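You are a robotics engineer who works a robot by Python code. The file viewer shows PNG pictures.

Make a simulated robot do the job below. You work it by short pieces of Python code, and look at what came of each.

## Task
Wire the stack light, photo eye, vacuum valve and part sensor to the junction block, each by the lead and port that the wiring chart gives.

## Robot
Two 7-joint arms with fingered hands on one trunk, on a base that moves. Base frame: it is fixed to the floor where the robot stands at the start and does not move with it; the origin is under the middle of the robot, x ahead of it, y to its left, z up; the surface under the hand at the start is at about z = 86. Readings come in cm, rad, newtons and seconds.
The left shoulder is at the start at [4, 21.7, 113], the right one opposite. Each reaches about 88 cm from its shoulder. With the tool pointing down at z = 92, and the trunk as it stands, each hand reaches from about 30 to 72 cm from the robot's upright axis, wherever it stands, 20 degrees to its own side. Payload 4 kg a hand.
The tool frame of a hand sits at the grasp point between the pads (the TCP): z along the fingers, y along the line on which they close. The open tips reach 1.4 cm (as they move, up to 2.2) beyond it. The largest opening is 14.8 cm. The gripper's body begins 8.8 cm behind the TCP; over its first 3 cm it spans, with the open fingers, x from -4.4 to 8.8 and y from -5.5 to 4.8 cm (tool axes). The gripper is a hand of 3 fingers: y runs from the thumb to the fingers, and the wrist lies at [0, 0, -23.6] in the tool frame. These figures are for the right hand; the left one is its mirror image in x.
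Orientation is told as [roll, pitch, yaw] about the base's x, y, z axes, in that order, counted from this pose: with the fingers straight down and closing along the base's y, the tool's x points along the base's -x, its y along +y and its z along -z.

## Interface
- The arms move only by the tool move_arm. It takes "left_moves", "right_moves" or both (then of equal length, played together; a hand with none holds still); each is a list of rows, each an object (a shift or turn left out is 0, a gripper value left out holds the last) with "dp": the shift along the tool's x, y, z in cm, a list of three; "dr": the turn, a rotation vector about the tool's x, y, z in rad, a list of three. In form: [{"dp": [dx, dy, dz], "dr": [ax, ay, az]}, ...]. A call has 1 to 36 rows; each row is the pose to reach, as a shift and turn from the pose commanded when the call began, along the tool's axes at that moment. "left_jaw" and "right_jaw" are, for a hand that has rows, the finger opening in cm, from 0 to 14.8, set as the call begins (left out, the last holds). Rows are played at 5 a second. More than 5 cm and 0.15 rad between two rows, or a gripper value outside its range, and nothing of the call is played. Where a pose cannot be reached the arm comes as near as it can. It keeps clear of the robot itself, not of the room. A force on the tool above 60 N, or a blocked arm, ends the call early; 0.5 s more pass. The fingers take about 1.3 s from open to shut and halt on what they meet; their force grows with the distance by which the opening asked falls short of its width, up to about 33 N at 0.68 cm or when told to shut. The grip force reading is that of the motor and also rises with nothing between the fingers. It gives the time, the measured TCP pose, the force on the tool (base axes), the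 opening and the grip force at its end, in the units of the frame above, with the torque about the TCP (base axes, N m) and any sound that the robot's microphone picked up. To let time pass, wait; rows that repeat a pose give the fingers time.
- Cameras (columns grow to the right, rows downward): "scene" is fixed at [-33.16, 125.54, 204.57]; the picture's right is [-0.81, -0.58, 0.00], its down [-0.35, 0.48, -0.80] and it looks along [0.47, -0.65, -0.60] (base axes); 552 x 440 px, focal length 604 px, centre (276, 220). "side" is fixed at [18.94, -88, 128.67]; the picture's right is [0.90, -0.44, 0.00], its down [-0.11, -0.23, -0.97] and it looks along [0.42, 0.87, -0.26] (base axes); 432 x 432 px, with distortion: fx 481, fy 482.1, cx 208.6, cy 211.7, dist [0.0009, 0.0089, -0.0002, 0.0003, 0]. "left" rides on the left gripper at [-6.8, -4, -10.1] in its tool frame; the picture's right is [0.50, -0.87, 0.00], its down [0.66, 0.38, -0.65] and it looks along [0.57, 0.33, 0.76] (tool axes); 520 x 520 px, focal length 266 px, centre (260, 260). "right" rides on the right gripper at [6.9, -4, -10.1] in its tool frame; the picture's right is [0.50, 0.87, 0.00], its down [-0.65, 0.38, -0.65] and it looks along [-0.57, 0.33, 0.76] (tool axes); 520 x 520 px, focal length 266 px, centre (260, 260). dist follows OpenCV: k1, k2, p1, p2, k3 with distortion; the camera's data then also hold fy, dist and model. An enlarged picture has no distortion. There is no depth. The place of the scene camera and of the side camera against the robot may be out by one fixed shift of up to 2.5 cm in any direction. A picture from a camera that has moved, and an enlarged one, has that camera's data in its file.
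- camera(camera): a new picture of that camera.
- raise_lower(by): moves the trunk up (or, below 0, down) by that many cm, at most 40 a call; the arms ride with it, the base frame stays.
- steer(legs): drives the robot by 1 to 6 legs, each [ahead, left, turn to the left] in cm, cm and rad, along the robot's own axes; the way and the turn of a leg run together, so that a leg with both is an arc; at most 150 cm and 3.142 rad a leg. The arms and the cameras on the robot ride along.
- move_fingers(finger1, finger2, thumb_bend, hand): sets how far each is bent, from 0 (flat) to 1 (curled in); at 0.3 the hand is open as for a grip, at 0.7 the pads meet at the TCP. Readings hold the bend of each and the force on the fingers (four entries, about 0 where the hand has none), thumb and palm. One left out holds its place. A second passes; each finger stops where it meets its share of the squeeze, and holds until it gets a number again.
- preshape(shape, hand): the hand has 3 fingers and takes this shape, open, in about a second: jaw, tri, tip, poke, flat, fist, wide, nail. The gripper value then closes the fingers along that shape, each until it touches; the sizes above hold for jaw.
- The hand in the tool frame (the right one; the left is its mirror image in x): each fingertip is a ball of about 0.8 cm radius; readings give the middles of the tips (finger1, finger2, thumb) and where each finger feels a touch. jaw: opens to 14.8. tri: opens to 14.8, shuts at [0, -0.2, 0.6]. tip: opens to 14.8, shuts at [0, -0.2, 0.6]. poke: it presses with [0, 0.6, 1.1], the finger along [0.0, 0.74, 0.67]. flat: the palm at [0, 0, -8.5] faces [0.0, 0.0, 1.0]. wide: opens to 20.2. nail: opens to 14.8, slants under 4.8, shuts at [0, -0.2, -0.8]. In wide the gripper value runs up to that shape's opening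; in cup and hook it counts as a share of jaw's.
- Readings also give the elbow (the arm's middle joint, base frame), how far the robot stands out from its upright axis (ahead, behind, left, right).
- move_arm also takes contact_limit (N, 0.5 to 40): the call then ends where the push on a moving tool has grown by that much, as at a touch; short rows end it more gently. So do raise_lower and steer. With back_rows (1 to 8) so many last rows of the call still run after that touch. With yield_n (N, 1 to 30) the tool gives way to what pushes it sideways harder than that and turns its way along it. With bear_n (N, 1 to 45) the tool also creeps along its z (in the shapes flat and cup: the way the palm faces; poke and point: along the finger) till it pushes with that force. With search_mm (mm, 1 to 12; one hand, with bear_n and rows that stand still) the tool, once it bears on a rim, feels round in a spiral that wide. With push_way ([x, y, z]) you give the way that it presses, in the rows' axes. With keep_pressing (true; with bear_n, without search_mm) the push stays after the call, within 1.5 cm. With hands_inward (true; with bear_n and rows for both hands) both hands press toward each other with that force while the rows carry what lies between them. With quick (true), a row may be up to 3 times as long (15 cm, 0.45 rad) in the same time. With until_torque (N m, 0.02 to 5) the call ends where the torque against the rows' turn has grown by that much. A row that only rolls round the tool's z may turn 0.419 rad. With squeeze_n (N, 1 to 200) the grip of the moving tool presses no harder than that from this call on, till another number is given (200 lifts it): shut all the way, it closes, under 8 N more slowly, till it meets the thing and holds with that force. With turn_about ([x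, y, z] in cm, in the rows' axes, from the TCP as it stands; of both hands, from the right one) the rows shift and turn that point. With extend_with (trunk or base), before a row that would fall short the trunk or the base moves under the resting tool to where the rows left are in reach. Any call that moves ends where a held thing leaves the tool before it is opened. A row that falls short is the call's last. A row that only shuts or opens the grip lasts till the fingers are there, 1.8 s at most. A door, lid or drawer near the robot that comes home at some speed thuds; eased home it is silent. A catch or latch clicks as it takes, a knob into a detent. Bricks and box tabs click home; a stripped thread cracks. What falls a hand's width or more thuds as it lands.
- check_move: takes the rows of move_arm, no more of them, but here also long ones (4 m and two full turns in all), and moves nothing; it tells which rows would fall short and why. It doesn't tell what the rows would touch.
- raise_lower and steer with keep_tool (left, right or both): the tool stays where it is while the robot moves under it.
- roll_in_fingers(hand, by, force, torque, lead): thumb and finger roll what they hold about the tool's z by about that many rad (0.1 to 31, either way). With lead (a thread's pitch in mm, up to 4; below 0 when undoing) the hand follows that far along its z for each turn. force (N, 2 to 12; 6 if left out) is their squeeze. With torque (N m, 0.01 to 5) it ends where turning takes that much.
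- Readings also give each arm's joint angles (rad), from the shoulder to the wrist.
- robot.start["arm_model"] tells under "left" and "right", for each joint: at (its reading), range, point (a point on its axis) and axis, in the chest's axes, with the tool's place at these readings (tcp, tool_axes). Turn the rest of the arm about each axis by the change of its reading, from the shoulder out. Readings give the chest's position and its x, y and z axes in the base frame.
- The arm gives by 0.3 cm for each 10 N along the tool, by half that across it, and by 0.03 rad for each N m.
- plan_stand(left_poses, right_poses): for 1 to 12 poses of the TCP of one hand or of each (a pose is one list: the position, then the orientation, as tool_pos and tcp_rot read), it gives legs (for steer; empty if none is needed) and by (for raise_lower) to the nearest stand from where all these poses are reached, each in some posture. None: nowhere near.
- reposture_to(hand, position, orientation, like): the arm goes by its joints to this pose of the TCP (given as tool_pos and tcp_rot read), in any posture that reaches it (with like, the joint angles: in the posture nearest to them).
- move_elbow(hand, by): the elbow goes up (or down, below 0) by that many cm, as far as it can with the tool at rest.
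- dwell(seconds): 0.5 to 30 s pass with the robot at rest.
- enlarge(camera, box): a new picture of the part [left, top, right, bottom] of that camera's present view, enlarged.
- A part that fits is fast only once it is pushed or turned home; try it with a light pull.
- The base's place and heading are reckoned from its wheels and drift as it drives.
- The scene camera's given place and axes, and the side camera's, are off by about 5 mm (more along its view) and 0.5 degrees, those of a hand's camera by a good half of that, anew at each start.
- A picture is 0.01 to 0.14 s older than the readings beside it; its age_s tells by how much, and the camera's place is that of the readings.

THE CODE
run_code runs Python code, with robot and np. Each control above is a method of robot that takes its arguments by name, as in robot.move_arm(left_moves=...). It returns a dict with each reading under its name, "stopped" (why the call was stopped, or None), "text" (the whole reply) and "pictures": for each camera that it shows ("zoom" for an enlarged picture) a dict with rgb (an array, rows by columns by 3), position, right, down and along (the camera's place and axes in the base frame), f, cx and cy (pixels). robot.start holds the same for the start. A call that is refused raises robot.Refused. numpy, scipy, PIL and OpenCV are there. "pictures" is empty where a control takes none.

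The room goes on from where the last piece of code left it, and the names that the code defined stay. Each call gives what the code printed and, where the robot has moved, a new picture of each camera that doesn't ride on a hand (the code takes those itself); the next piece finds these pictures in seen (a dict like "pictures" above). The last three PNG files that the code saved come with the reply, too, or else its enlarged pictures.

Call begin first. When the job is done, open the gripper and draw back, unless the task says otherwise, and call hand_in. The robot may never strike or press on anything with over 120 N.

Request:
begin()

```text
The code runs in /workdir/runs/start0.
clock: 0.0
left_tool_pos: [36.1, 27.38, 123.99]
left_tcp_rot: [-0.001, 0.004, 0.002]
left_force: [-0.9, -0.3, -0.5]
left_ft_torque: [0.01, 0.0, 0.0]
left_grip_width: 14.78
left_grasp_force: 0.1
left_shape: jaw
left_bend: [0.3, 0.3, 0.3]
left_finger forces: [0.0, 0.1, 0.0, 0.0, 0.0, 0.1]
left_fingertips: [[-7.07, 4.12, 0.6], [7.09, 4.12, 0.6], [0.11, -8.2, 0.62]]
left_joint angles: [2.534, 0.826, -1.766, 1.705, -1.916, 2.621, -1.677]
left_elbow: [19.62, 46.49, 135.09]
right_tool_pos: [43.81, -11.41, 114.85]
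right_tcp_rot: [-0.001, 0.002, -0.002]
right_force: [0.7, 0.1, 0.9]
right_ft_torque: [0.0, 0.0, -0.01]
right_grip_width: 14.78
right_grasp_force: 0.1
right_shape: jaw
right_bend: [0.3, 0.3, 0.3]
right_finger forces: [0.0, 0.0, 0.0, 0.0, 0.0, 0.0]
right_fingertips: [[7.09, 4.05, 0.64], [-7.12, 4.18, 0.67], [-0.01, -8.18, 0.57]]
right_joint angles: [2.098, 0.485, -1.491, 1.67, -1.911, 2.313, 1.995]
right_elbow: [32.86, -36.2, 130.19]
trunk travel left (down, up): [-30.0, 20.6]
robot x, y, heading: [0.33, 0.08, -0.002]
stands out: [52.1, 27.6, 53.9, 42.5]
chest position: [0.44, 0.08, 112.89]
chest axes: [[1.0, 0.0, -0.0039], [0.0, 1.0, -0.0007], [0.0039, 0.0007, 1.0]]
at 0 s; pictures: scene, side
```

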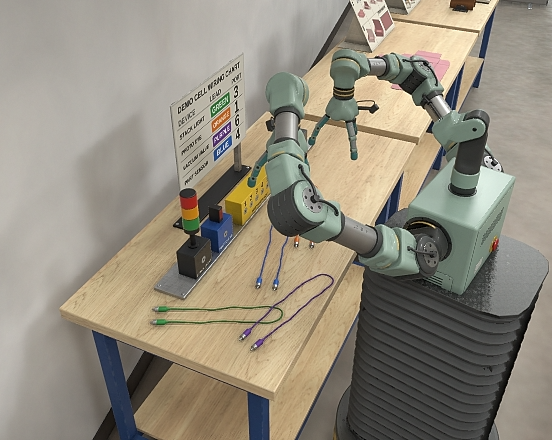

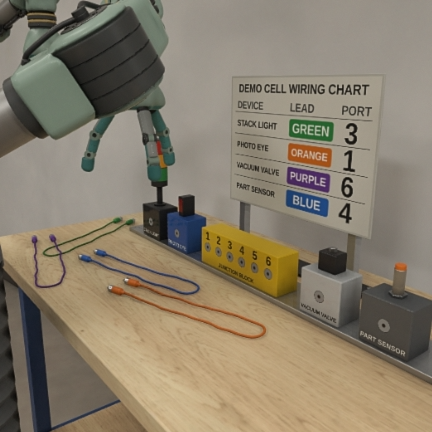

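```python
from PIL import Image
import json
def save(p,name):
    Image.fromarray(np.asarray(p['rgb']).astype(np.uint8)).save(name)
for c in ['left','right']:
    r=robot.camera(camera=c)
    p=r['pictures'][c]
    save(p,c+'.png')
    print({k:v for k,v in p.items() if k!='rgb'})
r=robot.enlarge(camera='side',box=[130,180,432,380])
save(r['pictures']['zoom'],'z.png')
print({k:v for k,v in r['pictures']['zoom'].items() if k!='rgb'})
print(robot.start.keys())
print(robot.start['arm_model'])
```

```text
{'position': array([ 42.91,  23.58, 134.22]), 'right': array([-0.4999, -0.8661,  0.0009]), 'down': array([-0.6549,  0.3787,  0.6541]), 'along': array([-0.5668,  0.3264, -0.7564]), 'f': 266.1, 'cx': 260.0, 'cy': 260.0, 'age_s': 0.05}
{'position': array([ 37.09, -15.38, 125.01]), 'right': array([-5.00e-01,  8.66e-01,  7.00e-04]), 'down': array([0.6568, 0.3786, 0.6522]), 'along': array([ 0.5646,  0.3265, -0.7581]), 'f': 266.1, 'cx': 260.0, 'cy': 260.0, 'age_s': 0.037}
{'position': array([ 18.94, -88.  , 128.67]), 'right': array([ 0.8996, -0.4368,  0.    ]), 'down': array([-0.1118, -0.2302, -0.9667]), 'along': array([ 0.4223,  0.8696, -0.2559]), 'f': 688.6, 'cx': 112.4, 'cy': 118.3, 'age_s': 0.061}
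dict_keys(['stopped', 'text', 'clock', 'left_tool_pos', 'left_tcp_rot', 'left_force', 'left_ft_torque', 'left_grip_width', 'left_grasp_force', 'left_shape', 'left_bend', 'left_finger forces', 'left_fingertips', 'left_joint angles', 'left_elbow', 'right_tool_pos', 'right_tcp_rot', 'right_force', 'right_ft_torque', 'right_grip_width', 'right_grasp_force', 'right_shape', 'right_bend', 'right_finger forces', 'right_fingertips', 'right_joint angles', 'right_elbow', 'trunk travel left (down, up)', 'robot x, y, heading', 'stands out', 'chest position', 'chest axes', 'pictures', 'arm_model'])
{'left': {'at': [2.53492, 0.82537, -1.7661, 1.70466, -1.91585, 2.62201, -1.67796], 'range': [[-1.15192, 2.96706], [-0.40143, 2.56563], [-2.56563, 2.56563], [0.03491, 2.51327], [-2.86234, 2.86234], [-2.86234, 2.86234], [-3.00197, 3.00197]], 'point': [[3.56, 14.56, 0.11], [3.56, 21.58, 0.11], [7.77, 29.63, 6.24], [19.31, 46.4, 21.99], [25.24, 41.58, 27.44], [34.91, 27.27, 35.08], [34.95, 27.27, 29.58]], 'axis': [[0.0, -1.0, -0.0007], [-0.8238, -0.0004, 0.5669], [-0.3845, -0.7344, -0.5593], [0.7273, 0.1321, -0.6735], [-0.5121, 0.7578, -0.4043], [-0.0967, 0.861, 0.4993], [-0.0067, 0.0003, 1.0]], 'slides': [False, False, False, False, False, False, False], 'tcp': [35.07, 27.26, 11.51], 'tool_axes': [[-1.0, -0.0009, -0.0067], [-0.0009, 1.0, -0.0003], [0.0067, -0.0003, -1.0]]}, 'right': {'at': [2.09771, 0.48538, -1.48999, 1.67028, -1.91096, 2.31221, 1.99526], 'range': [[-1.15192, 2.96706], [-0.40143, 2.56563], [-2.56563, 2.56563], [0.03491, 2.51327], [-2.86234, 2.86234], [-2.86234, 2.86234], [-3.00197, 3.00197]], 'point': [[3.56, -14.72, 0.09], [3.56, -21.73, 0.08], [11.92, -26.85, 4.98], [32.5, -36.13, 17.34], [37.4, -29.06, 21.08], [42.74, -11.61, 25.99], [42.77, -11.6, 20.49]], 'axis': [[0.0, -1.0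, -0.0007], [0.5062, 0.0006, -0.8624], [0.7628, -0.4668, 0.4475], [-0.5371, -0.072, 0.8405], [0.2826, 0.9234, 0.2597], [-0.3523, 0.7904, -0.5012], [0.0067, 0.0017, -1.0]], 'slides': [False, False, False, False, False, False, False], 'tcp': [42.9, -11.57, 2.42], 'tool_axes': [[-1.0, 0.0012, -0.0067], [0.0012, 1.0, 0.0017], [0.0067, 0.0017, -1.0]]}}
at 0 s; pictures: left.png, right.png, z.png
```

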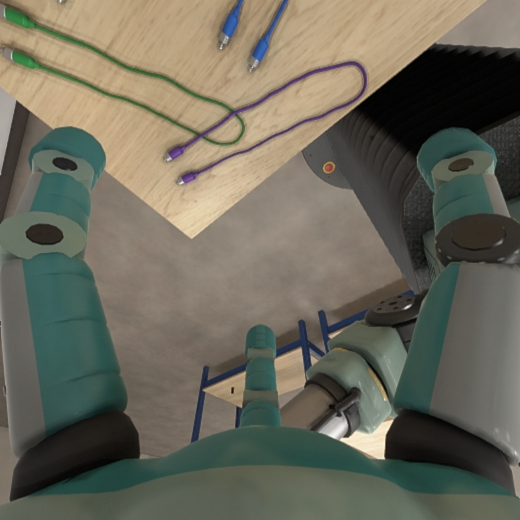

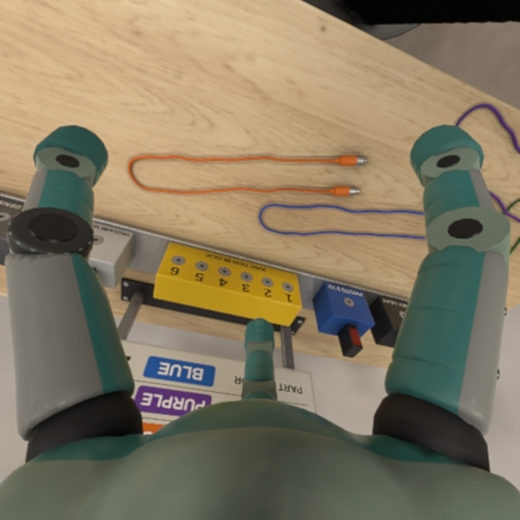

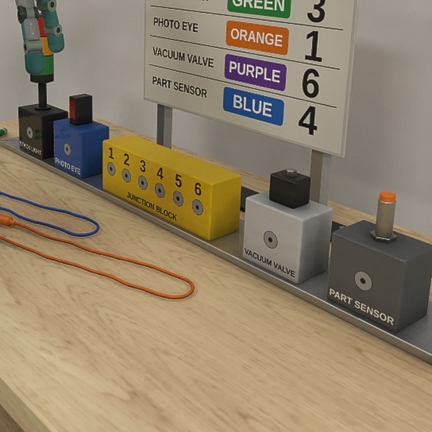

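```python
def zoom(c,box,name):
    r=robot.enlarge(camera=c,box=box)
    p=r['pictures']['zoom']; save(p,name); return p
z1=zoom('right',[310,135,390,215],'z1.png')
z2=zoom('right',[160,230,310,330],'z2.png')
z3=zoom('side',[195,225,285,295],'z3.png')
print(z1['rgb'].shape)
```

```text
(520, 520, 3)
at 0 s; pictures: z1.png, z2.png, z3.png
```

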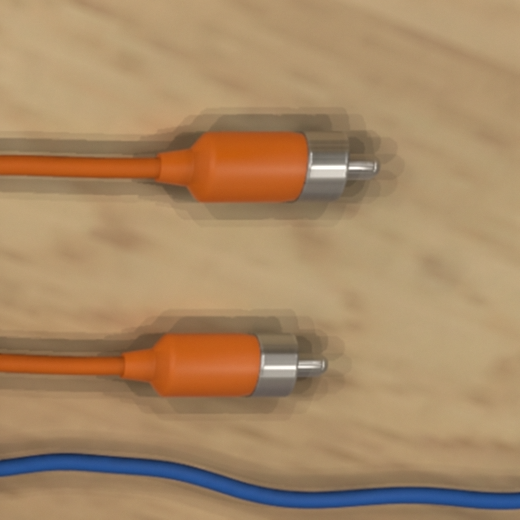

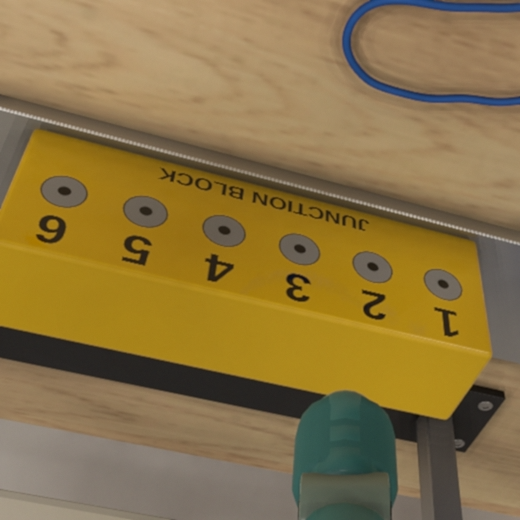

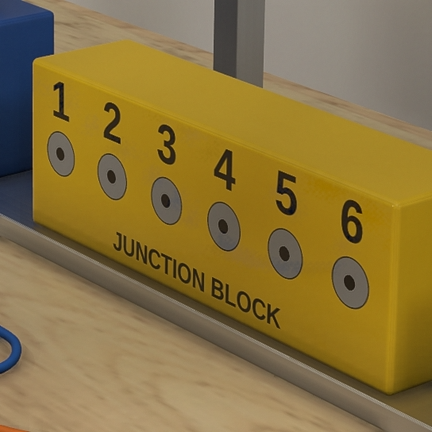

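```python
z1=zoom('side',[225,65,395,240],'z1.png')
z2=zoom('left',[140,90,260,210],'z2.png')
z3=zoom('scene',[135,170,355,380],'z3.png')
```

```text
at 0 s; pictures: z1.png, z2.png, z3.png
```

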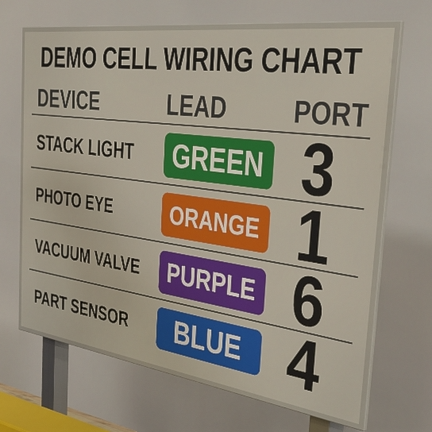

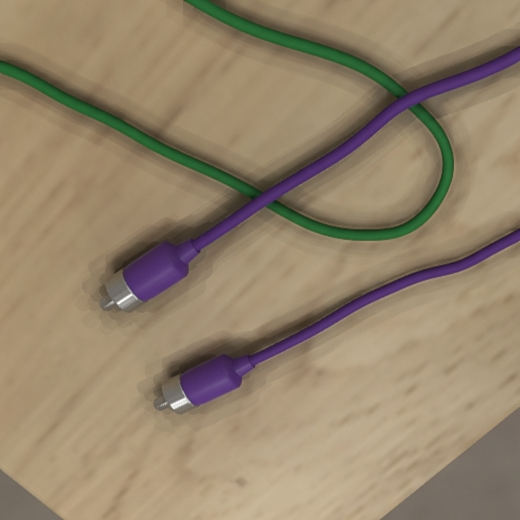

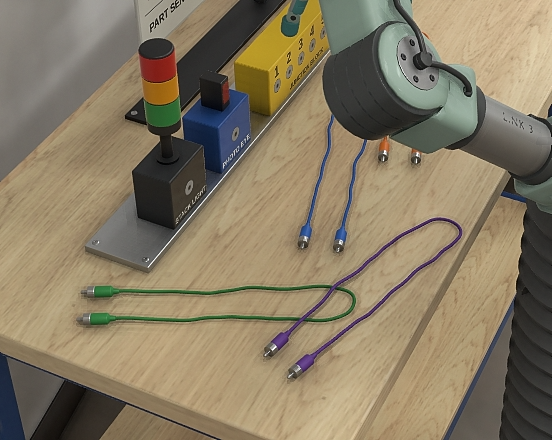

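```python
import cv2
from scipy.spatial.transform import Rotation as Rot
np.set_printoptions(precision=2,suppress=True,linewidth=160)
def ray(p,u,v):
    if p.get('dist') is not None:
        K=np.array([[p['f'],0,p['cx']],[0,p.get('fy',p['f']),p['cy']],[0,0,1]])
        x,y=cv2.undistortPoints(np.array([[[u,v]]],float),K,np.array(p['dist'],float))[0,0]
    else:
        x=(u-p['cx'])/p['f']; y=(v-p['cy'])/p['f']
    d=np.array(p['along'])+x*np.array(p['right'])+y*np.array(p['down'])
    return np.array(p['position'],float),d/np.linalg.norm(d)
def onz(p,u,v,z):
    o,d=ray(p,u,v); return o+d*(z-o[2])/d[2]
def proj(p,X):
    q=np.array(X,float)-np.array(p['position'])
    zz=q@np.array(p['along'])
    return np.array([p['cx']+p['f']*(q@np.array(p['right']))/zz,p['cy']+p.get('fy',p['f'])*(q@np.array(p['down']))/zz])
def tri(rays):
    A=np.zeros((3,3));b=np.zeros(3)
    for o,d in rays:
        M=np.eye(3)-np.outer(d,d);A+=M;b+=M@o
    X=np.linalg.solve(A,b)
    return X,[np.linalg.norm(np.cross(X-o,d)) for o,d in rays]
def cam(c,name=None):
    p=robot.camera(camera=c)['pictures'][c]
    if name: save(p,name)
    return p
pL=cam('left');pR=cam('right');pS=cam('side');pC=cam('scene')
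print('orange',onz(pR,368,161,86.7),onz(pR,335,161,86.7),onz(pR,360,191,86.7),onz(pR,329,191,86.7),onz(pR,130,170,86.2))
print('purple',onz(pL,163,161,86.7),onz(pL,185,147,86.7),onz(pL,175,184,86.7),onz(pL,198,174,86.7))
print('blue',onz(pL,221,50,86.7),onz(pL,238,10,86.7),onz(pL,250,72,86.7),onz(pL,268,38,86.7))
print('green',onz(pC,153,309,86.7),onz(pC,168,308,86.7),onz(pC,150,322,86.7),onz(pC,166,322,86.7))
print('table corners',onz(pC,60,309,86),onz(pC,275,392,86),onz(pL,191,238,86))
print('p1',tri([ray(pR,288,286),ray(pS,207.7,246)]))
print('p6',tri([ray(pR,178.5,260),ray(pS,268,273)]))
print('eye',tri([ray(pR,349,301),ray(pC,228,223.5)]))
print('stack',tri([ray(pS,151,222),ray(pC,210,258)]))
```

```text
orange [41.58  5.19 86.7 ] [43.96  1.07 86.7 ] [45.62  7.51 86.7 ] [48.03  3.34 86.7 ] [ 60.35 -24.28  86.2 ]
purple [36.21 47.4  86.7 ] [36.12 42.4  86.7 ] [31.83 48.51 86.7 ] [31.19 43.5  86.7 ]
blue [43.78 29.35 86.7 ] [46.02 25.04 86.7 ] [39.58 27.14 86.7 ] [41.62 23.01 86.7 ]
green [62.96 49.59 86.7 ] [59.91 46.92 86.7 ] [60.14 53.53 86.7 ] [56.68 51.03 86.7 ]
table corners [84.23 64.07 86.  ] [20.2  51.93 86.  ] [20.13 54.49 86.  ]
p1 (array([63.98,  5.65, 92.95]), [np.float64(0.23025386552963578), np.float64(0.23025386552961133)])
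p6 (array([ 68.41, -12.76,  92.28]), [np.float64(0.2475991289329066), np.float64(0.24759912893292066)])
eye (array([61.86, 16.63, 94.83]), [np.float64(1.5045357102300094), np.float64(1.5045357102299945)])
stack (array([59.05, 29.75, 93.18]), [np.float64(0.03016564093748439), np.float64(0.030165640937480954)])
at 0 s; pictures: none, as the robot has not moved
```

```python
R0=np.diag([-1.,1,-1])
def rpy2R(r): return Rot.from_euler('xyz',r).as_matrix()@R0
def R2rpy(R): return Rot.from_matrix(R@R0.T).as_euler('xyz')
S=dict(robot.start)
def upd(r):
    for k,v in r.items():
        if k not in('pictures',): S[k]=v
    return r
def pose(h='right'):
    return np.array(S[h+'_tool_pos'],float),rpy2R(S[h+'_tcp_rot'])
def rows_to(h,wps,step=4.0,ang=0.13):
    p0,Ra=pose(h); rows=[]; pp,Rp=p0,Ra
    for p,R in wps:
        p=np.array(p,float)
        if R is None: R=Rp
        rv=Rot.from_matrix(Rp.T@R).as_rotvec()
        n=max(1,int(np.ceil(max(np.linalg.norm(p-pp)/step,np.linalg.norm(rv)/ang))))
        for i in range(1,n+1):
            t=i/n; pi=pp+(p-pp)*t; Ri=Rp@Rot.from_rotvec(rv*t).as_matrix()
            rows.append({'dp':[float(x) for x in Ra.T@(pi-p0)],'dr':[float(x) for x in Rot.from_matrix(Ra.T@Ri).as_rotvec()]})
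        pp,Rp=p,R
    return rows
def show(h='right',r=None):
    print(h,'pos',S[h+'_tool_pos'],'rot',S[h+'_tcp_rot'],'F',S[h+'_force'],'w',S[h+'_grip_width'],'g',S[h+'_grasp_force'],'stop',S.get('stopped'),'t',S['clock'])
def go(wps,h='right',step=4.0,ang=0.13,quiet=False,**kw):
    rows=rows_to(h,wps,step,ang)
    assert len(rows)<=36,len(rows)
    r=upd(robot.move_arm(**{h+'_moves':rows},**kw))
    if not quiet: show(h)
    return r
def chk(wps,h='right'):
    rows=rows_to(h,wps,8,0.3)
    r=robot.check_move(**{h+'_moves':rows}); print(r['text']); return r
r=upd(robot.preshape(shape='nail',hand='right'))
print(r['text'])
r=upd(robot.move_arm(right_moves=[{'dp':[0,0,0]}]*3,right_jaw=2.4))
print(r['text'])
print(r['pictures'].keys())
p=cam('right','r.png')
z=zoom('side',[60,60,220,220],'z1.png')
```

```text
clock: 0.9
left_tool_pos: [36.07, 27.36, 123.96]
left_tcp_rot: [-0.001, 0.004, 0.002]
left_force: [-0.7, -0.7, -0.4]
left_ft_torque: [0.02, -0.03, -0.02]
left_grip_width: 14.78
left_grasp_force: 0.0
left_shape: jaw
left_bend: [0.3, 0.3, 0.3]
left_finger forces: [0.0, 0.1, 0.0, 0.0, 0.0, 0.0]
left_fingertips: [[-7.07, 4.12, 0.6], [7.09, 4.12, 0.6], [0.11, -8.2, 0.62]]
left_joint angles: [2.534, 0.826, -1.765, 1.705, -1.915, 2.621, -1.676]
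left_elbow: [20.01, 46.46, 134.48]
right_tool_pos: [43.78, -11.45, 114.84]
right_tcp_rot: [-0.001, 0.002, -0.002]
right_force: [-0.1, -0.6, -0.3]
right_ft_torque: [0.02, 0.03, -0.02]
right_grip_width: 14.78
right_grasp_force: 0.2
right_shape: nail
right_bend: [0.3, 0.3, 0.3]
right_finger forces: [0.0, 0.0, 0.0, 0.0, 0.0, 0.1]
right_fingertips: [[7.09, 4.05, 0.64], [-7.12, 4.18, 0.67], [-0.01, -8.18, 0.57]]
right_joint angles: [2.098, 0.485, -1.491, 1.67, -1.911, 2.313, 1.995]
right_elbow: [32.99, -36.04, 130.22]
trunk travel left (down, up): [-30.0, 20.6]
robot x, y, heading: [0.33, 0.08, -0.002]
stands out: [52.0, 27.6, 53.9, 42.5]
chest position: [0.44, 0.08, 112.89]
chest axes: [[1.0, 0.0, -0.0039], [0.0, 1.0, -0.0007], [0.0039, 0.0007, 1.0]]
clock: 4.8
left_tool_pos: [36.08, 27.36, 123.96]
left_tcp_rot: [-0.001, 0.004, 0.002]
left_force: [-0.4, -1.1, -0.4]
left_mean force: [0.1, -0.02, -0.06]
left_ft_torque: [0.01, 0.01, -0.01]
left_grip_width: 14.78
left_grasp_force: 0.1
left_shape: jaw
left_bend: [0.3, 0.3, 0.3]
left_finger forces: [0.0, 0.1, 0.0, 0.1, 0.0, 0.0]
left_fingertips: [[-7.07, 4.12, 0.6], [7.09, 4.12, 0.6], [0.11, -8.2, 0.62]]
left_joint angles: [2.534, 0.826, -1.765, 1.705, -1.915, 2.621, -1.676]
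left_elbow: [20.01, 46.46, 134.48]
right_tool_pos: [43.77, -11.51, 114.92]
right_tcp_rot: [-0.001, 0.002, -0.002]
right_force: [-0.5, -0.7, 0.0]
right_mean force: [-0.03, 0.05, -0.02]
right_ft_torque: [-0.03, -0.01, -0.02]
right_grip_width: 2.35
right_grasp_force: 0.1
right_shape: nail
right_bend: [0.69, 0.69, 0.57]
right_finger forces: [0.0, 0.0, 0.0, 0.0, 0.0, 0.0]
right_fingertips: [[1.69, 1.02, -0.72], [-1.73, 1.05, -0.72], [0.01, -2.02, -0.8]]
right_joint angles: [2.1, 0.487, -1.491, 1.67, -1.909, 2.314, 1.993]
right_elbow: [33.27, -35.97, 130.22]
right joints allow a turn about the tool's z of: [1.222, -5.061]
trunk travel left (down, up): [-30.0, 20.6]
robot x, y, heading: [0.33, 0.08, -0.002]
stands out: [50.5, 27.6, 53.9, 42.6]
chest position: [0.45, 0.08, 112.89]
chest axes: [[1.0, 0.0, -0.0039], [0.0, 1.0, -0.0007], [0.0039, 0.0007, 1.0]]
dict_keys([])
at 5 s; pictures: scene, side, r.png, z1.png
```

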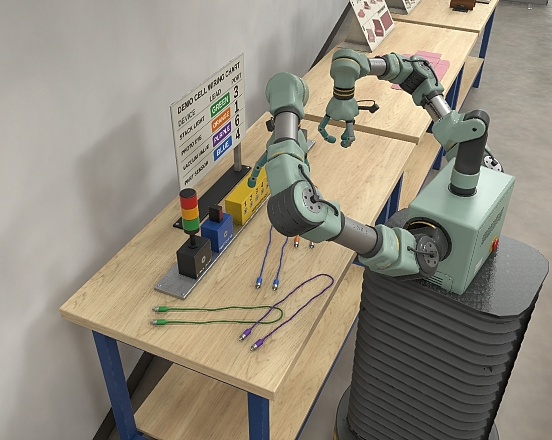

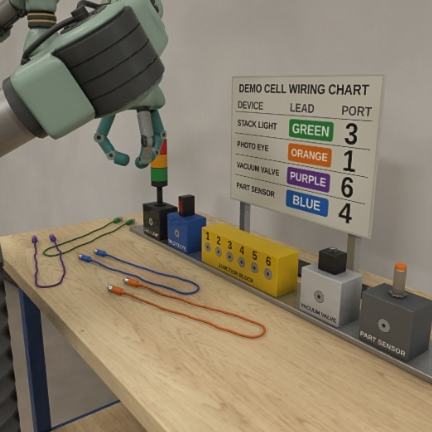

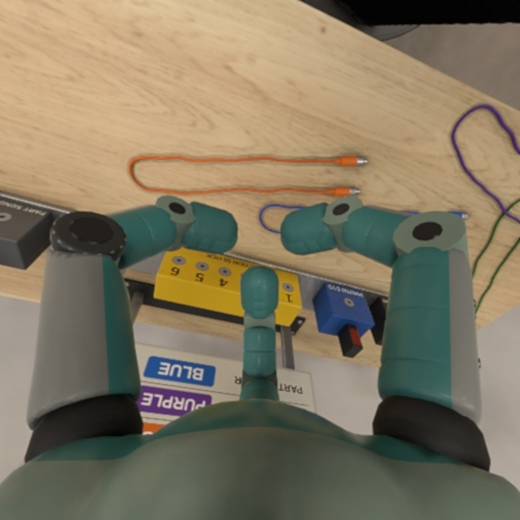

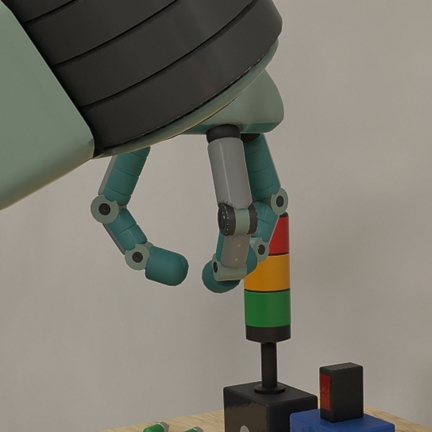

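```python
for P,yaw in [((5,58,108),1.2),((0,60,105),1.5),((10,60,108),1.0)]:
    chk([((25,50,122),rpy2R([0,0,yaw/2])),(P,rpy2R([0,0,yaw]))],'left')
print(robot.check_move.__doc__)
```

```text
left hand would fall short: row 3, 4, 5, 6, 7, 8 (row 3: joint 1, 6 at its end (1 is at the shoulder); short by 4.4 cm and 0.087 rad; another posture of the arm reaches the last pose; with extend_with the robot looks for a place from which the rows are in reach)
left fingertips at the last pose, as now bent (base frame): [[3.7, 66.1, 107.5], [-1.5, 52.9, 107.4], [12.6, 55.0, 107.5]]
left hand would fall short: row 3, 4, 5, 6, 7, 8 (row 3: joint 1, 6 at its end (1 is at the shoulder); short by 4.4 cm and 0.122 rad; another posture of the arm reaches the last pose; with extend_with the robot looks for a place from which the rows are in reach)
left fingertips at the last pose, as now bent (base frame): [[-3.6, 67.4, 104.4], [-4.7, 53.2, 104.4], [8.1, 59.4, 104.5]]
left hand would fall short: row 3, 4, 5, 6, 7 (row 3: joint 1, 6 at its end (1 is at the shoulder); short by 4.4 cm and 0.087 rad; another posture of the arm reaches the last pose; with extend_with the robot looks for a place from which the rows are in reach)
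left fingertips at the last pose, as now bent (base frame): [[10.3, 68.2, 107.5], [2.6, 56.3, 107.4], [16.8, 55.6, 107.5]]
None
at 5 s; pictures: scene, side
```

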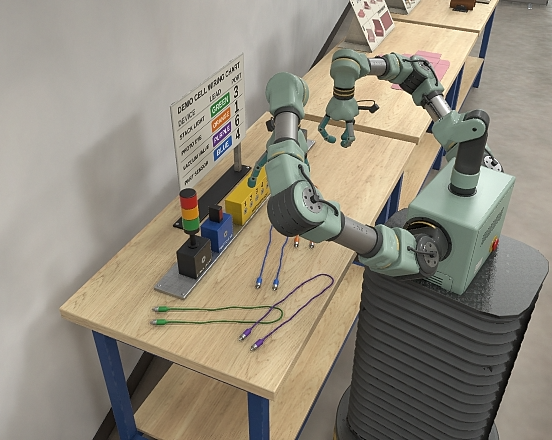

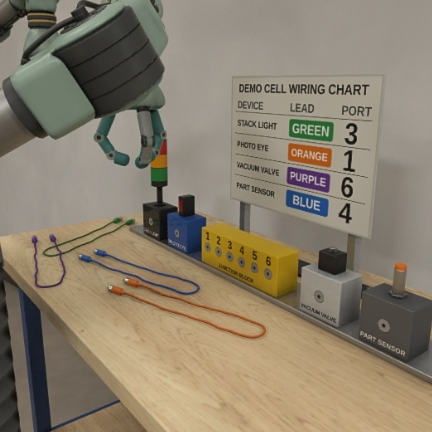

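```python
def stay(h='right',n=2,**kw):
    return upd(robot.move_arm(**{h+'_moves':[{'dp':[0,0,0]}]*n},**kw))
def mosaic(ims,name,cols=3):
    ims=[np.asarray(i).astype(np.uint8) for i in ims]
    H=max(i.shape[0] for i in ims);W=max(i.shape[1] for i in ims)
    rows=(len(ims)+cols-1)//cols
    M=np.zeros((H*rows,W*cols,3),np.uint8)
    for k,i in enumerate(ims):
        M[(k//cols)*H:(k//cols)*H+i.shape[0],(k%cols)*W:(k%cols)*W+i.shape[1]]=i
    Image.fromarray(M).save(name)
def zm(c,box): return robot.enlarge(camera=c,box=[int(b) for b in box])['pictures']['zoom']
ims=[];ims2=[]
for sh in ['nail','tip','jaw']:
    upd(robot.preshape(shape=sh,hand='right'))
    for w in [3.0,2.0,1.0]:
        stay(n=3,right_jaw=w)
        print(sh,w,S['right_grip_width'],S['right_bend'],S['right_fingertips'])
    ims.append(zm('side',[80,85,180,185])['rgb']); ims2.append(cam('right')['rgb'])
mosaic(ims+ims2,'m.png')
```

```text
nail 3.0 3.04 [0.67, 0.67, 0.55] [[2.03, 1.13, -0.73], [-2.09, 1.1, -0.78], [0.03, -2.3, -0.8]]
nail 2.0 1.96 [0.7, 0.7, 0.58] [[1.71, 0.87, -0.81], [-1.55, 0.89, -0.81], [0.07, -1.83, -0.8]]
nail 1.0 1.07 [0.73, 0.73, 0.6] [[1.14, 0.54, -0.87], [-1.08, 0.63, -0.79], [-0.01, -1.32, -0.77]]
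tip 3.0 2.94 [0.62, 0.63, 0.62] [[1.92, 1.09, 0.57], [-1.88, 1.15, 0.59], [0.01, -2.28, 0.64]]
tip 2.0 1.87 [0.65, 0.65, 0.65] [[1.48, 0.91, 0.61], [-1.51, 1.01, 0.62], [-0.07, -1.79, 0.66]]
tip 1.0 1.09 [0.69, 0.69, 0.67] [[0.91, 0.5, 0.52], [-1.06, 0.48, 0.48], [0.03, -1.18, 0.55]]
jaw 3.0 2.91 [0.62, 0.62, 0.62] [[2.01, 1.12, 0.61], [-1.98, 1.07, 0.59], [0.01, -2.29, 0.61]]
jaw 2.0 1.79 [0.65, 0.65, 0.65] [[1.53, 0.89, 0.62], [-1.46, 0.84, 0.55], [-0.02, -1.81, 0.65]]
jaw 1.0 0.91 [0.67, 0.67, 0.68] [[1.04, 0.62, 0.56], [-1.15, 0.55, 0.62], [-0.02, -1.35, 0.64]]
at 25 s; pictures: scene, side, m.png
```

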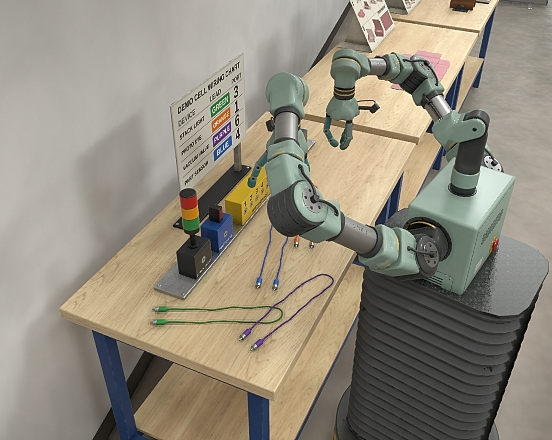

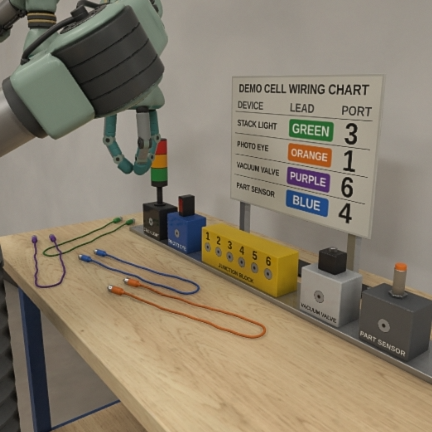

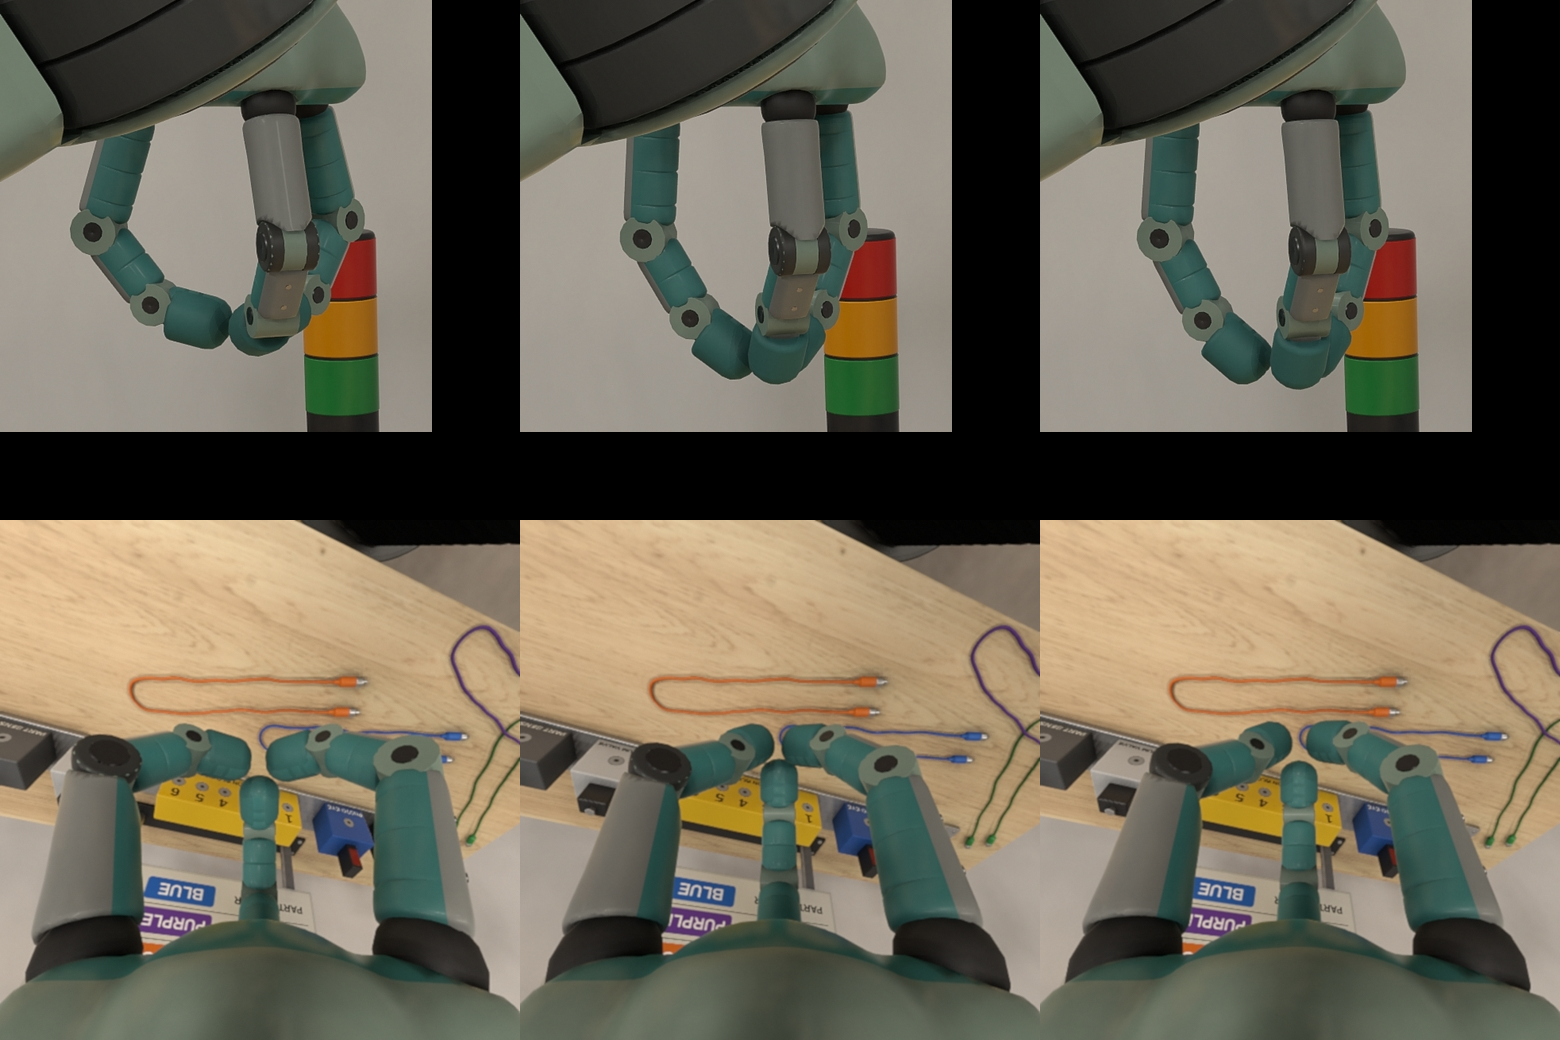

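```python
ims=[];ims2=[]
upd(robot.preshape(shape='tip',hand='right'))
for b in [0.0,0.15,0.45,0.7,0.8,0.9,1.0]:
    r=upd(robot.move_fingers(finger1=0.5,finger2=b,thumb_bend=0.5,hand='right'))
    print(b,S['right_bend'],S['right_fingertips'],S['right_finger forces'],S['right_grip_width'])
    if b in(0.0,0.8,1.0):
        ims.append(zm('side',[80,85,180,185])['rgb']); ims2.append(cam('right')['rgb'])
mosaic(ims+ims2,'m.png')
print(r['text'])
```

```text
0.0 [0.49, 0.0, 0.37] [[4.03, 2.34, 0.71], [-9.75, 5.6, -1.4], [-0.04, -5.23, 0.76]] [0.1, 0.0, 0.0, 0.1, 0.1, 0.0] 6.99
0.15 [0.5, 0.15, 0.49] [[3.94, 2.2, 0.64], [-8.62, 5.03, -0.28], [0.08, -4.5, 0.5]] [0.0, 0.1, 0.1, 0.0, 0.0, 0.0] 6.25
0.45 [0.5, 0.43, 0.5] [[3.94, 2.2, 0.64], [-4.98, 2.88, 0.68], [-0.03, -4.6, 0.59]] [0.1, 0.0, 0.1, 0.0, 0.0, 0.0] 6.31
0.7 [0.5, 0.69, 0.5] [[3.94, 2.2, 0.64], [-0.89, 0.54, 0.68], [-0.03, -4.6, 0.59]] [0.1, 0.0, 0.1, 0.0, 0.0, 0.1] 6.31
0.8 [0.5, 0.8, 0.5] [[3.94, 2.2, 0.64], [0.69, -0.37, -0.82], [-0.03, -4.6, 0.59]] [0.0, 0.1, 0.0, 0.1, 0.0, 0.1] 6.31
0.9 [0.5, 0.9, 0.37] [[3.94, 2.2, 0.64], [1.48, -0.93, -2.67], [-0.02, -4.49, 0.62]] [0.0, 0.1, 0.1, 0.0, 0.0, 0.1] 6.22
1.0 [0.5, 1.0, 0.41] [[3.94, 2.2, 0.64], [1.79, -0.99, -4.5], [0.03, -3.45, -0.08]] [0.1, 0.0, 0.0, 0.1, 0.0, 0.0] 5.37
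clock: 34.1
left_tool_pos: [36.07, 27.35, 123.96]
left_tcp_rot: [-0.001, 0.004, 0.002]
left_force: [0.5, -0.3, 0.5]
left_mean force: [0.23, 0.05, -0.06]
left_ft_torque: [-0.01, -0.01, 0.01]
left_grip_width: 14.78
left_grasp_force: 0.0
left_shape: jaw
left_bend: [0.3, 0.3, 0.3]
left_finger forces: [0.0, 0.1, 0.1, 0.1, 0.1, 0.0]
left_fingertips: [[-7.07, 4.12, 0.6], [7.09, 4.12, 0.6], [0.11, -8.2, 0.62]]
left_joint angles: [2.534, 0.826, -1.765, 1.705, -1.915, 2.621, -1.676]
left_elbow: [20.01, 46.46, 134.48]
right_tool_pos: [43.7, -11.52, 114.95]
right_tcp_rot: [-0.001, 0.002, -0.002]
right_force: [0.2, -0.3, 0.4]
right_mean force: [-0.11, -0.12, 0.0]
right_ft_torque: [-0.04, -0.02, 0.0]
right_grip_width: 5.37
right_grasp_force: 0.1
right_shape: fingers
right_bend: [0.5, 1.0, 0.41]
right_finger forces: [0.1, 0.0, 0.0, 0.1, 0.0, 0.0]
right_fingertips: [[3.94, 2.2, 0.64], [1.79, -0.99, -4.5], [0.03, -3.45, -0.08]]
right_joint angles: [2.1, 0.489, -1.489, 1.674, -1.909, 2.314, 1.995]
right_elbow: [32.81, -36.13, 130.14]
trunk travel left (down, up): [-30.0, 20.6]
robot x, y, heading: [0.33, 0.08, -0.002]
stands out: [49.3, 27.6, 53.9, 42.6]
chest position: [0.44, 0.08, 112.89]
chest axes: [[1.0, 0.0, -0.0039], [0.0, 1.0, -0.0007], [0.0039, 0.0007, 1.0]]
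at 34 s; pictures: scene, side, m.png
```

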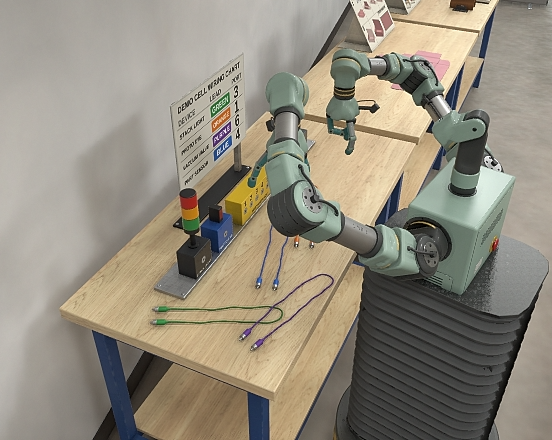

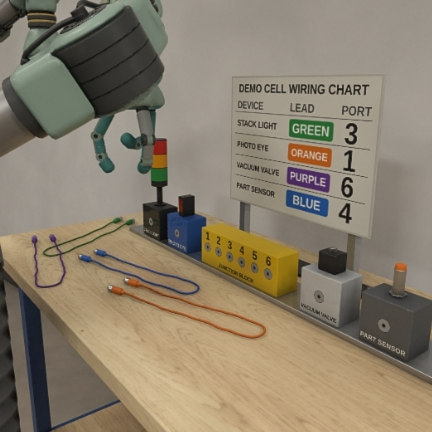

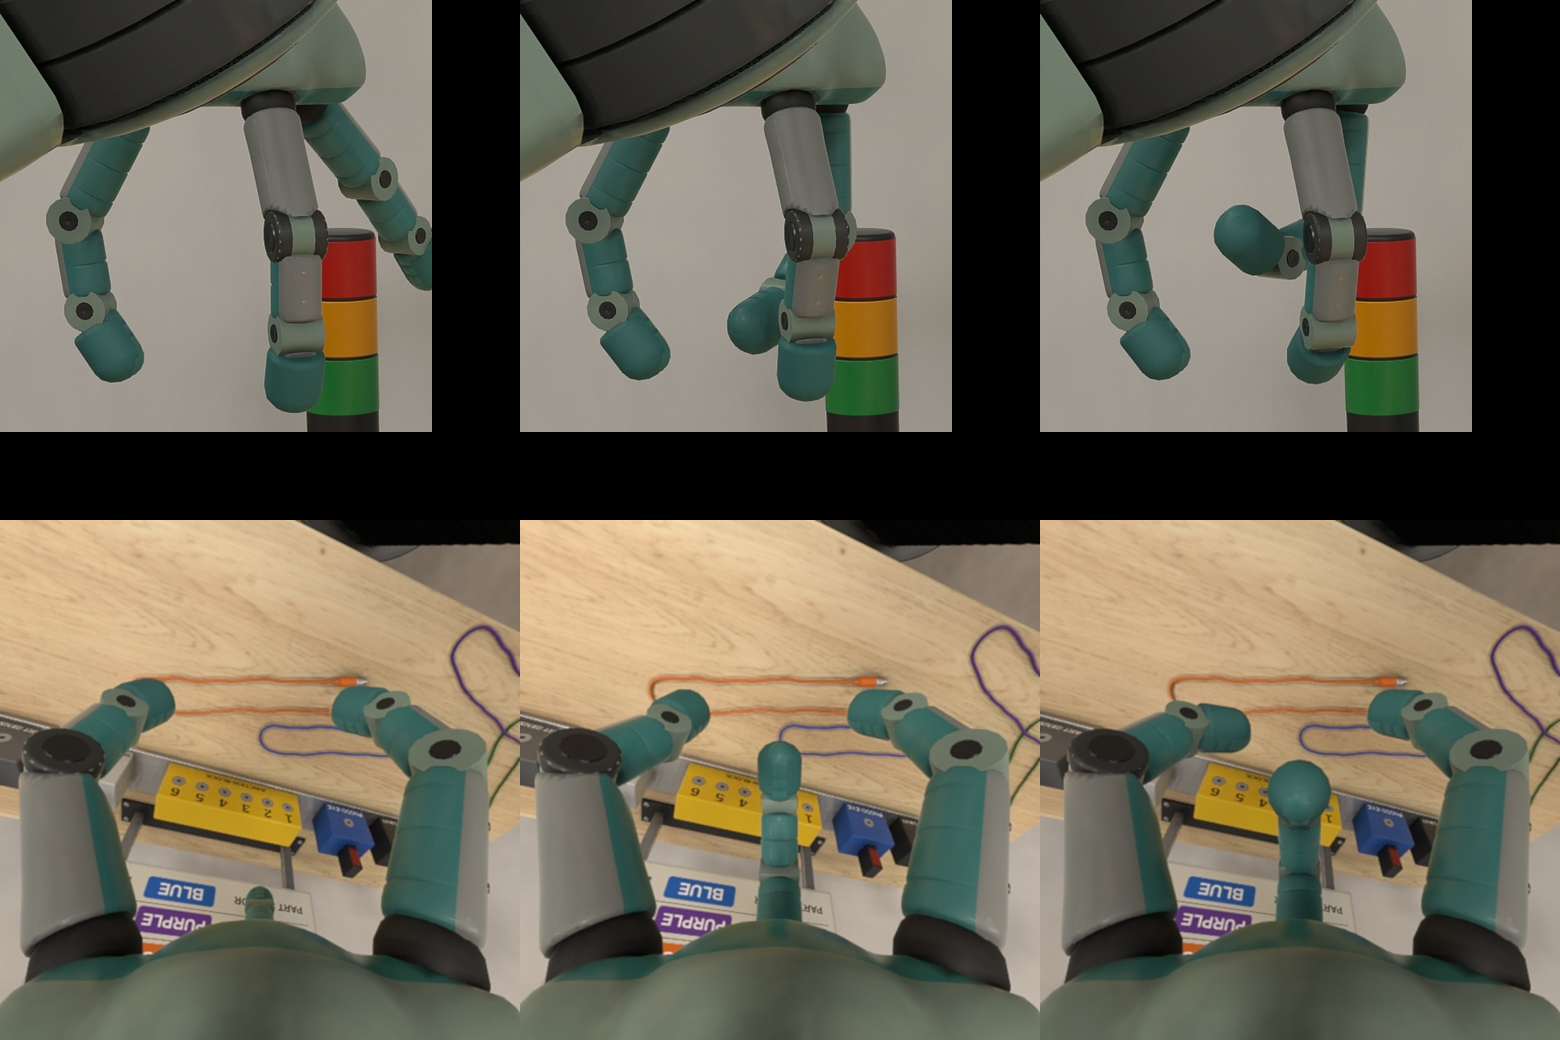

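```python
def fing(f1=None,f2=None,th=None,h='right'):
    kw={}
    if f1 is not None: kw['finger1']=f1
    if f2 is not None: kw['finger2']=f2
    if th is not None: kw['thumb_bend']=th
    r=upd(robot.move_fingers(hand=h,**kw))
    print((f1,f2,th),S[h+'_bend'],S[h+'_fingertips'],S[h+'_finger forces'],S[h+'_grip_width'],S[h+'_grasp_force'])
    return r
ims=[];ims2=[]
upd(robot.dwell(seconds=1)); print(S['right_fingertips'],S['right_bend'])
for b in [0.55,0.6,0.65,0.7]:
    fing(b,None,b)
    if b==0.6: ims.append(zm('side',[80,85,180,185])['rgb']); ims2.append(cam('right')['rgb'])
fing(0.45,None,0.4)
fing(None,0.45,None)
fing(None,None,1.0)
upd(robot.dwell(seconds=1)); print(S['right_fingertips'],S['right_bend'])
for b in [0.55,0.6,0.65]:
    fing(b,b,None)
    if b==0.6: ims.append(zm('side',[80,85,180,185])['rgb']); ims2.append(cam('right')['rgb'])
mosaic(ims+ims2,'m.png',2)
```

```text
[[3.94, 2.2, 0.64], [1.79, -0.99, -4.5], [-0.01, -3.49, -0.12]] [0.5, 1.0, 0.41]
(0.55, None, 0.55) [0.55, 1.0, 0.57] [[3.11, 1.78, 0.65], [1.79, -0.99, -4.5], [0.01, -2.56, -0.09]] [0.0, 0.0, 0.0, 0.1, 0.0, 0.0] 3.93 0.1
(0.6, None, 0.6) [0.6, 1.0, 0.61] [[2.37, 1.28, 0.63], [1.79, -0.99, -4.5], [0.02, -1.9, -0.06]] [0.1, 0.0, 0.1, 0.0, 0.0, 0.1] 2.53 0.1
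(0.65, None, 0.65) [0.65, 1.0, 0.66] [[1.55, 0.89, 0.52], [1.79, -0.99, -4.5], [0.05, -1.09, 0.06]] [0.0, 0.1, 0.0, 0.0, 0.0, 0.0] 1.05 0.1
(0.7, None, 0.7) [0.68, 1.0, 0.73] [[0.89, 0.55, 0.69], [1.79, -0.99, -4.5], [0.06, -0.31, 0.1]] [0.0, 0.1, 0.1, 0.0, 0.0, 0.1] 0.0 0.1
(0.45, None, 0.4) [0.45, 1.0, 0.34] [[4.7, 2.66, 0.56], [1.79, -0.99, -4.5], [-0.01, -5.61, 0.4]] [0.0, 0.0, 0.0, 0.0, 0.1, 0.0] 8.03 0.2
(None, 0.45, None) [0.45, 0.57, 0.43] [[4.7, 2.66, 0.56], [-2.89, 1.65, 0.43], [0.02, -5.97, 0.58]] [0.0, 0.1, 0.1, 0.0, 0.0, 0.1] 8.38 0.1
(None, None, 1.0) [0.45, 0.45, 1.0] [[4.7, 2.66, 0.56], [-4.69, 2.69, 0.64], [-0.04, 2.82, -3.56]] [0.1, 0.0, 0.0, 0.0, 0.0, 0.0] 4.81 0.1
[[4.7, 2.66, 0.56], [-4.69, 2.69, 0.64], [0.04, 2.82, -4.01]] [0.45, 0.45, 1.0]
(0.55, 0.55, None) [0.55, 0.55, 1.0] [[3.09, 1.73, 0.65], [-3.09, 1.85, 0.59], [-0.01, 2.79, -3.78]] [0.0, 0.0, 0.1, 0.0, 0.0, 0.0] 4.04 0.1
(0.6, 0.6, None) [0.6, 0.6, 0.99] [[2.37, 1.27, 0.57], [-2.29, 1.32, 0.59], [-0.01, 2.79, -3.78]] [0.1, 0.0, 0.0, 0.0, 0.1, 0.1] 3.76 0.1
(0.65, 0.65, None) [0.65, 0.65, 1.0] [[1.55, 0.91, 0.63], [-1.49, 0.93, 0.59], [-0.01, 2.79, -3.78]] [0.0, 0.0, 0.0, 0.0, 0.1, 0.0] 3.57 0.0
at 47 s; pictures: scene, side, m.png
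```

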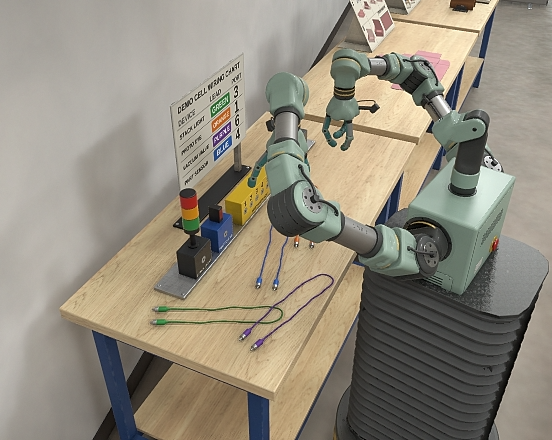

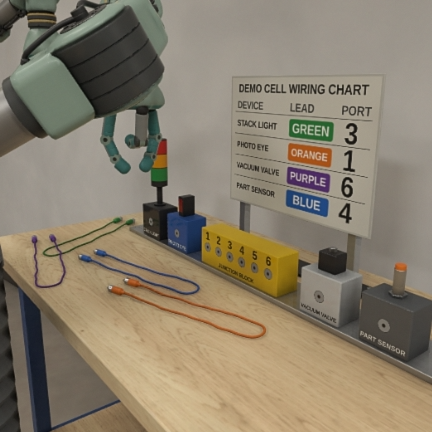

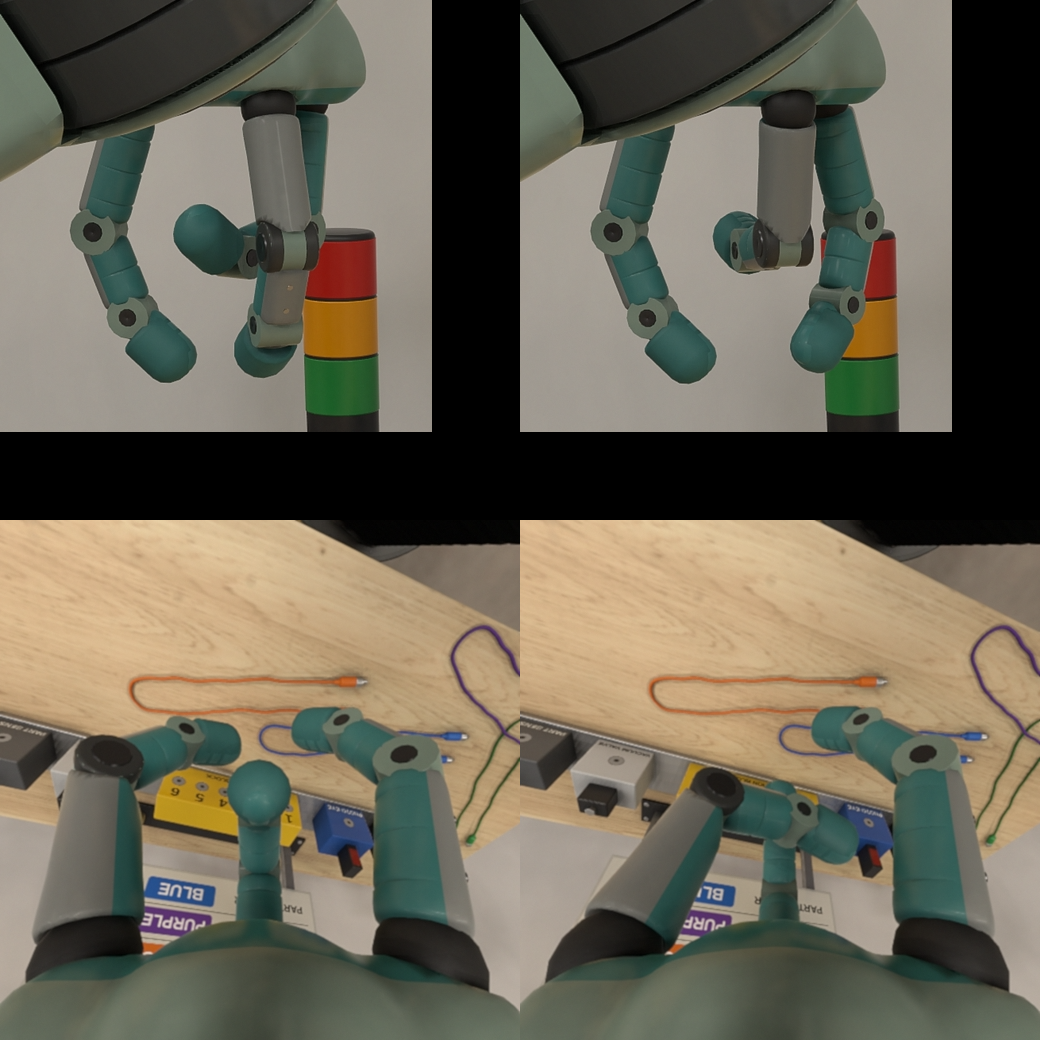

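```python
from scipy.optimize import least_squares
AM=robot.start['arm_model']
def chest():
    return np.array(S['chest position'],float),np.array(S['chest axes'],float).T
def fk(h,q,ch=None):
    m=AM[h]; R=np.eye(3); t=np.zeros(3); pts=[]
    for i in range(7):
        a=np.array(m['axis'][i]);a=a/np.linalg.norm(a); p=np.array(m['point'][i])
        pts.append(R@p+t)
        Ri=Rot.from_rotvec(a*(q[i]-m['at'][i])).as_matrix()
        t=t+R@(p-Ri@p); R=R@Ri
    P=R@np.array(m['tcp'])+t; RR=R@np.array(m['tool_axes']).T
    c,C=ch if ch else chest()
    return c+C@P,C@RR,[c+C@x for x in pts]
def iks(h,P,R,n=30,seed=0,ch=None):
    rg=np.array(AM[h]['range']); rs=np.random.RandomState(seed); out=[]
    mid=rg.mean(1);half=(rg[:,1]-rg[:,0])/2
    def f(q):
        p,r,_=fk(h,q,ch)
        return np.r_[p-P,20*Rot.from_matrix(r@R.T).as_rotvec(),0.3*((q-mid)/half)**3]
    for k in range(n):
        q0=rs.uniform(rg[:,0]+.1,rg[:,1]-.1)
        s=least_squares(f,q0,bounds=(rg[:,0],rg[:,1]),max_nfev=80)
        if np.linalg.norm(s.fun[:6])<0.2 and not any(np.linalg.norm(s.x-o)<0.4 for o in out): out.append(s.x)
    return out
print(fk('right',S['right_joint angles'])[0],S['right_tool_pos'])
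for P,rpy in [((5,58,100),[0,0,0]),((10,65,110),[0,-0.9,0.9]),((-5,60,105),[0.8,0,0])]:
    print(P,rpy)
    for q in iks('left',np.array(P,float),rpy2R(rpy),12):
        print('  ',q,'elbow',fk('left',q)[2][3],'wrist',fk('left',q)[2][5])
```

```text
[ 43.22 -11.6  115.24] [43.7, -11.52, 114.95]
(5, 58, 100) [0, 0, 0]
   [2.04 0.59 1.25 2.1  0.7  1.7  1.46] elbow [ 29.22  44.42 126.71] wrist [  5.    58.01 123.57]
   [ 2.03  0.59  1.25  2.1  -1.4  -1.71 -0.64] elbow [ 29.24  44.46 126.61] wrist [  5.    58.01 123.57]
   [ 1.2   2.46 -1.2   2.1  -1.85  1.86 -2.48] elbow [-20.55  46.72 123.58] wrist [  5.01  58.   123.57]
   [-1.04  2.57 -1.88  2.1  -1.47 -1.62 -0.65] elbow [ 28.61  43.95 128.49] wrist [  4.97  58.02 123.57]
(10, 65, 110) [0, -0.9, 0.9]
   [ 1.87  2.47 -1.04  2.34 -2.42  1.88 -1.55] elbow [-22.28  46.36 106.48] wrist [ -1.48  50.55 124.66]
   [ 1.88  2.47 -1.03  2.34  1.93 -1.89  2.79] elbow [-22.09  46.5  106.23] wrist [ -1.48  50.55 124.66]
   [-0.8   2.56 -2.08  2.34  1.14  2.06  1.81] elbow [ 23.8   43.81 134.43] wrist [ -1.49  50.55 124.65]
   [ 2.39  0.56  1.07  2.34 -0.65 -1.99  0.01] elbow [ 23.19  43.23 135.54] wrist [ -1.48  50.55 124.66]
   [-1.09  0.75  2.11  2.34 -2.6   2.16 -1.76] elbow [-18.86  48.45 102.86] wrist [ -1.49  50.55 124.64]
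   [-0.79  2.57 -2.08  2.34 -0.61 -2.05  0.05] elbow [ 23.73  43.75 134.55] wrist [ -1.5   50.55 124.65]
(-5, 60, 105) [0.8, 0, 0]
at 47 s; pictures: none, as the robot has not moved
```

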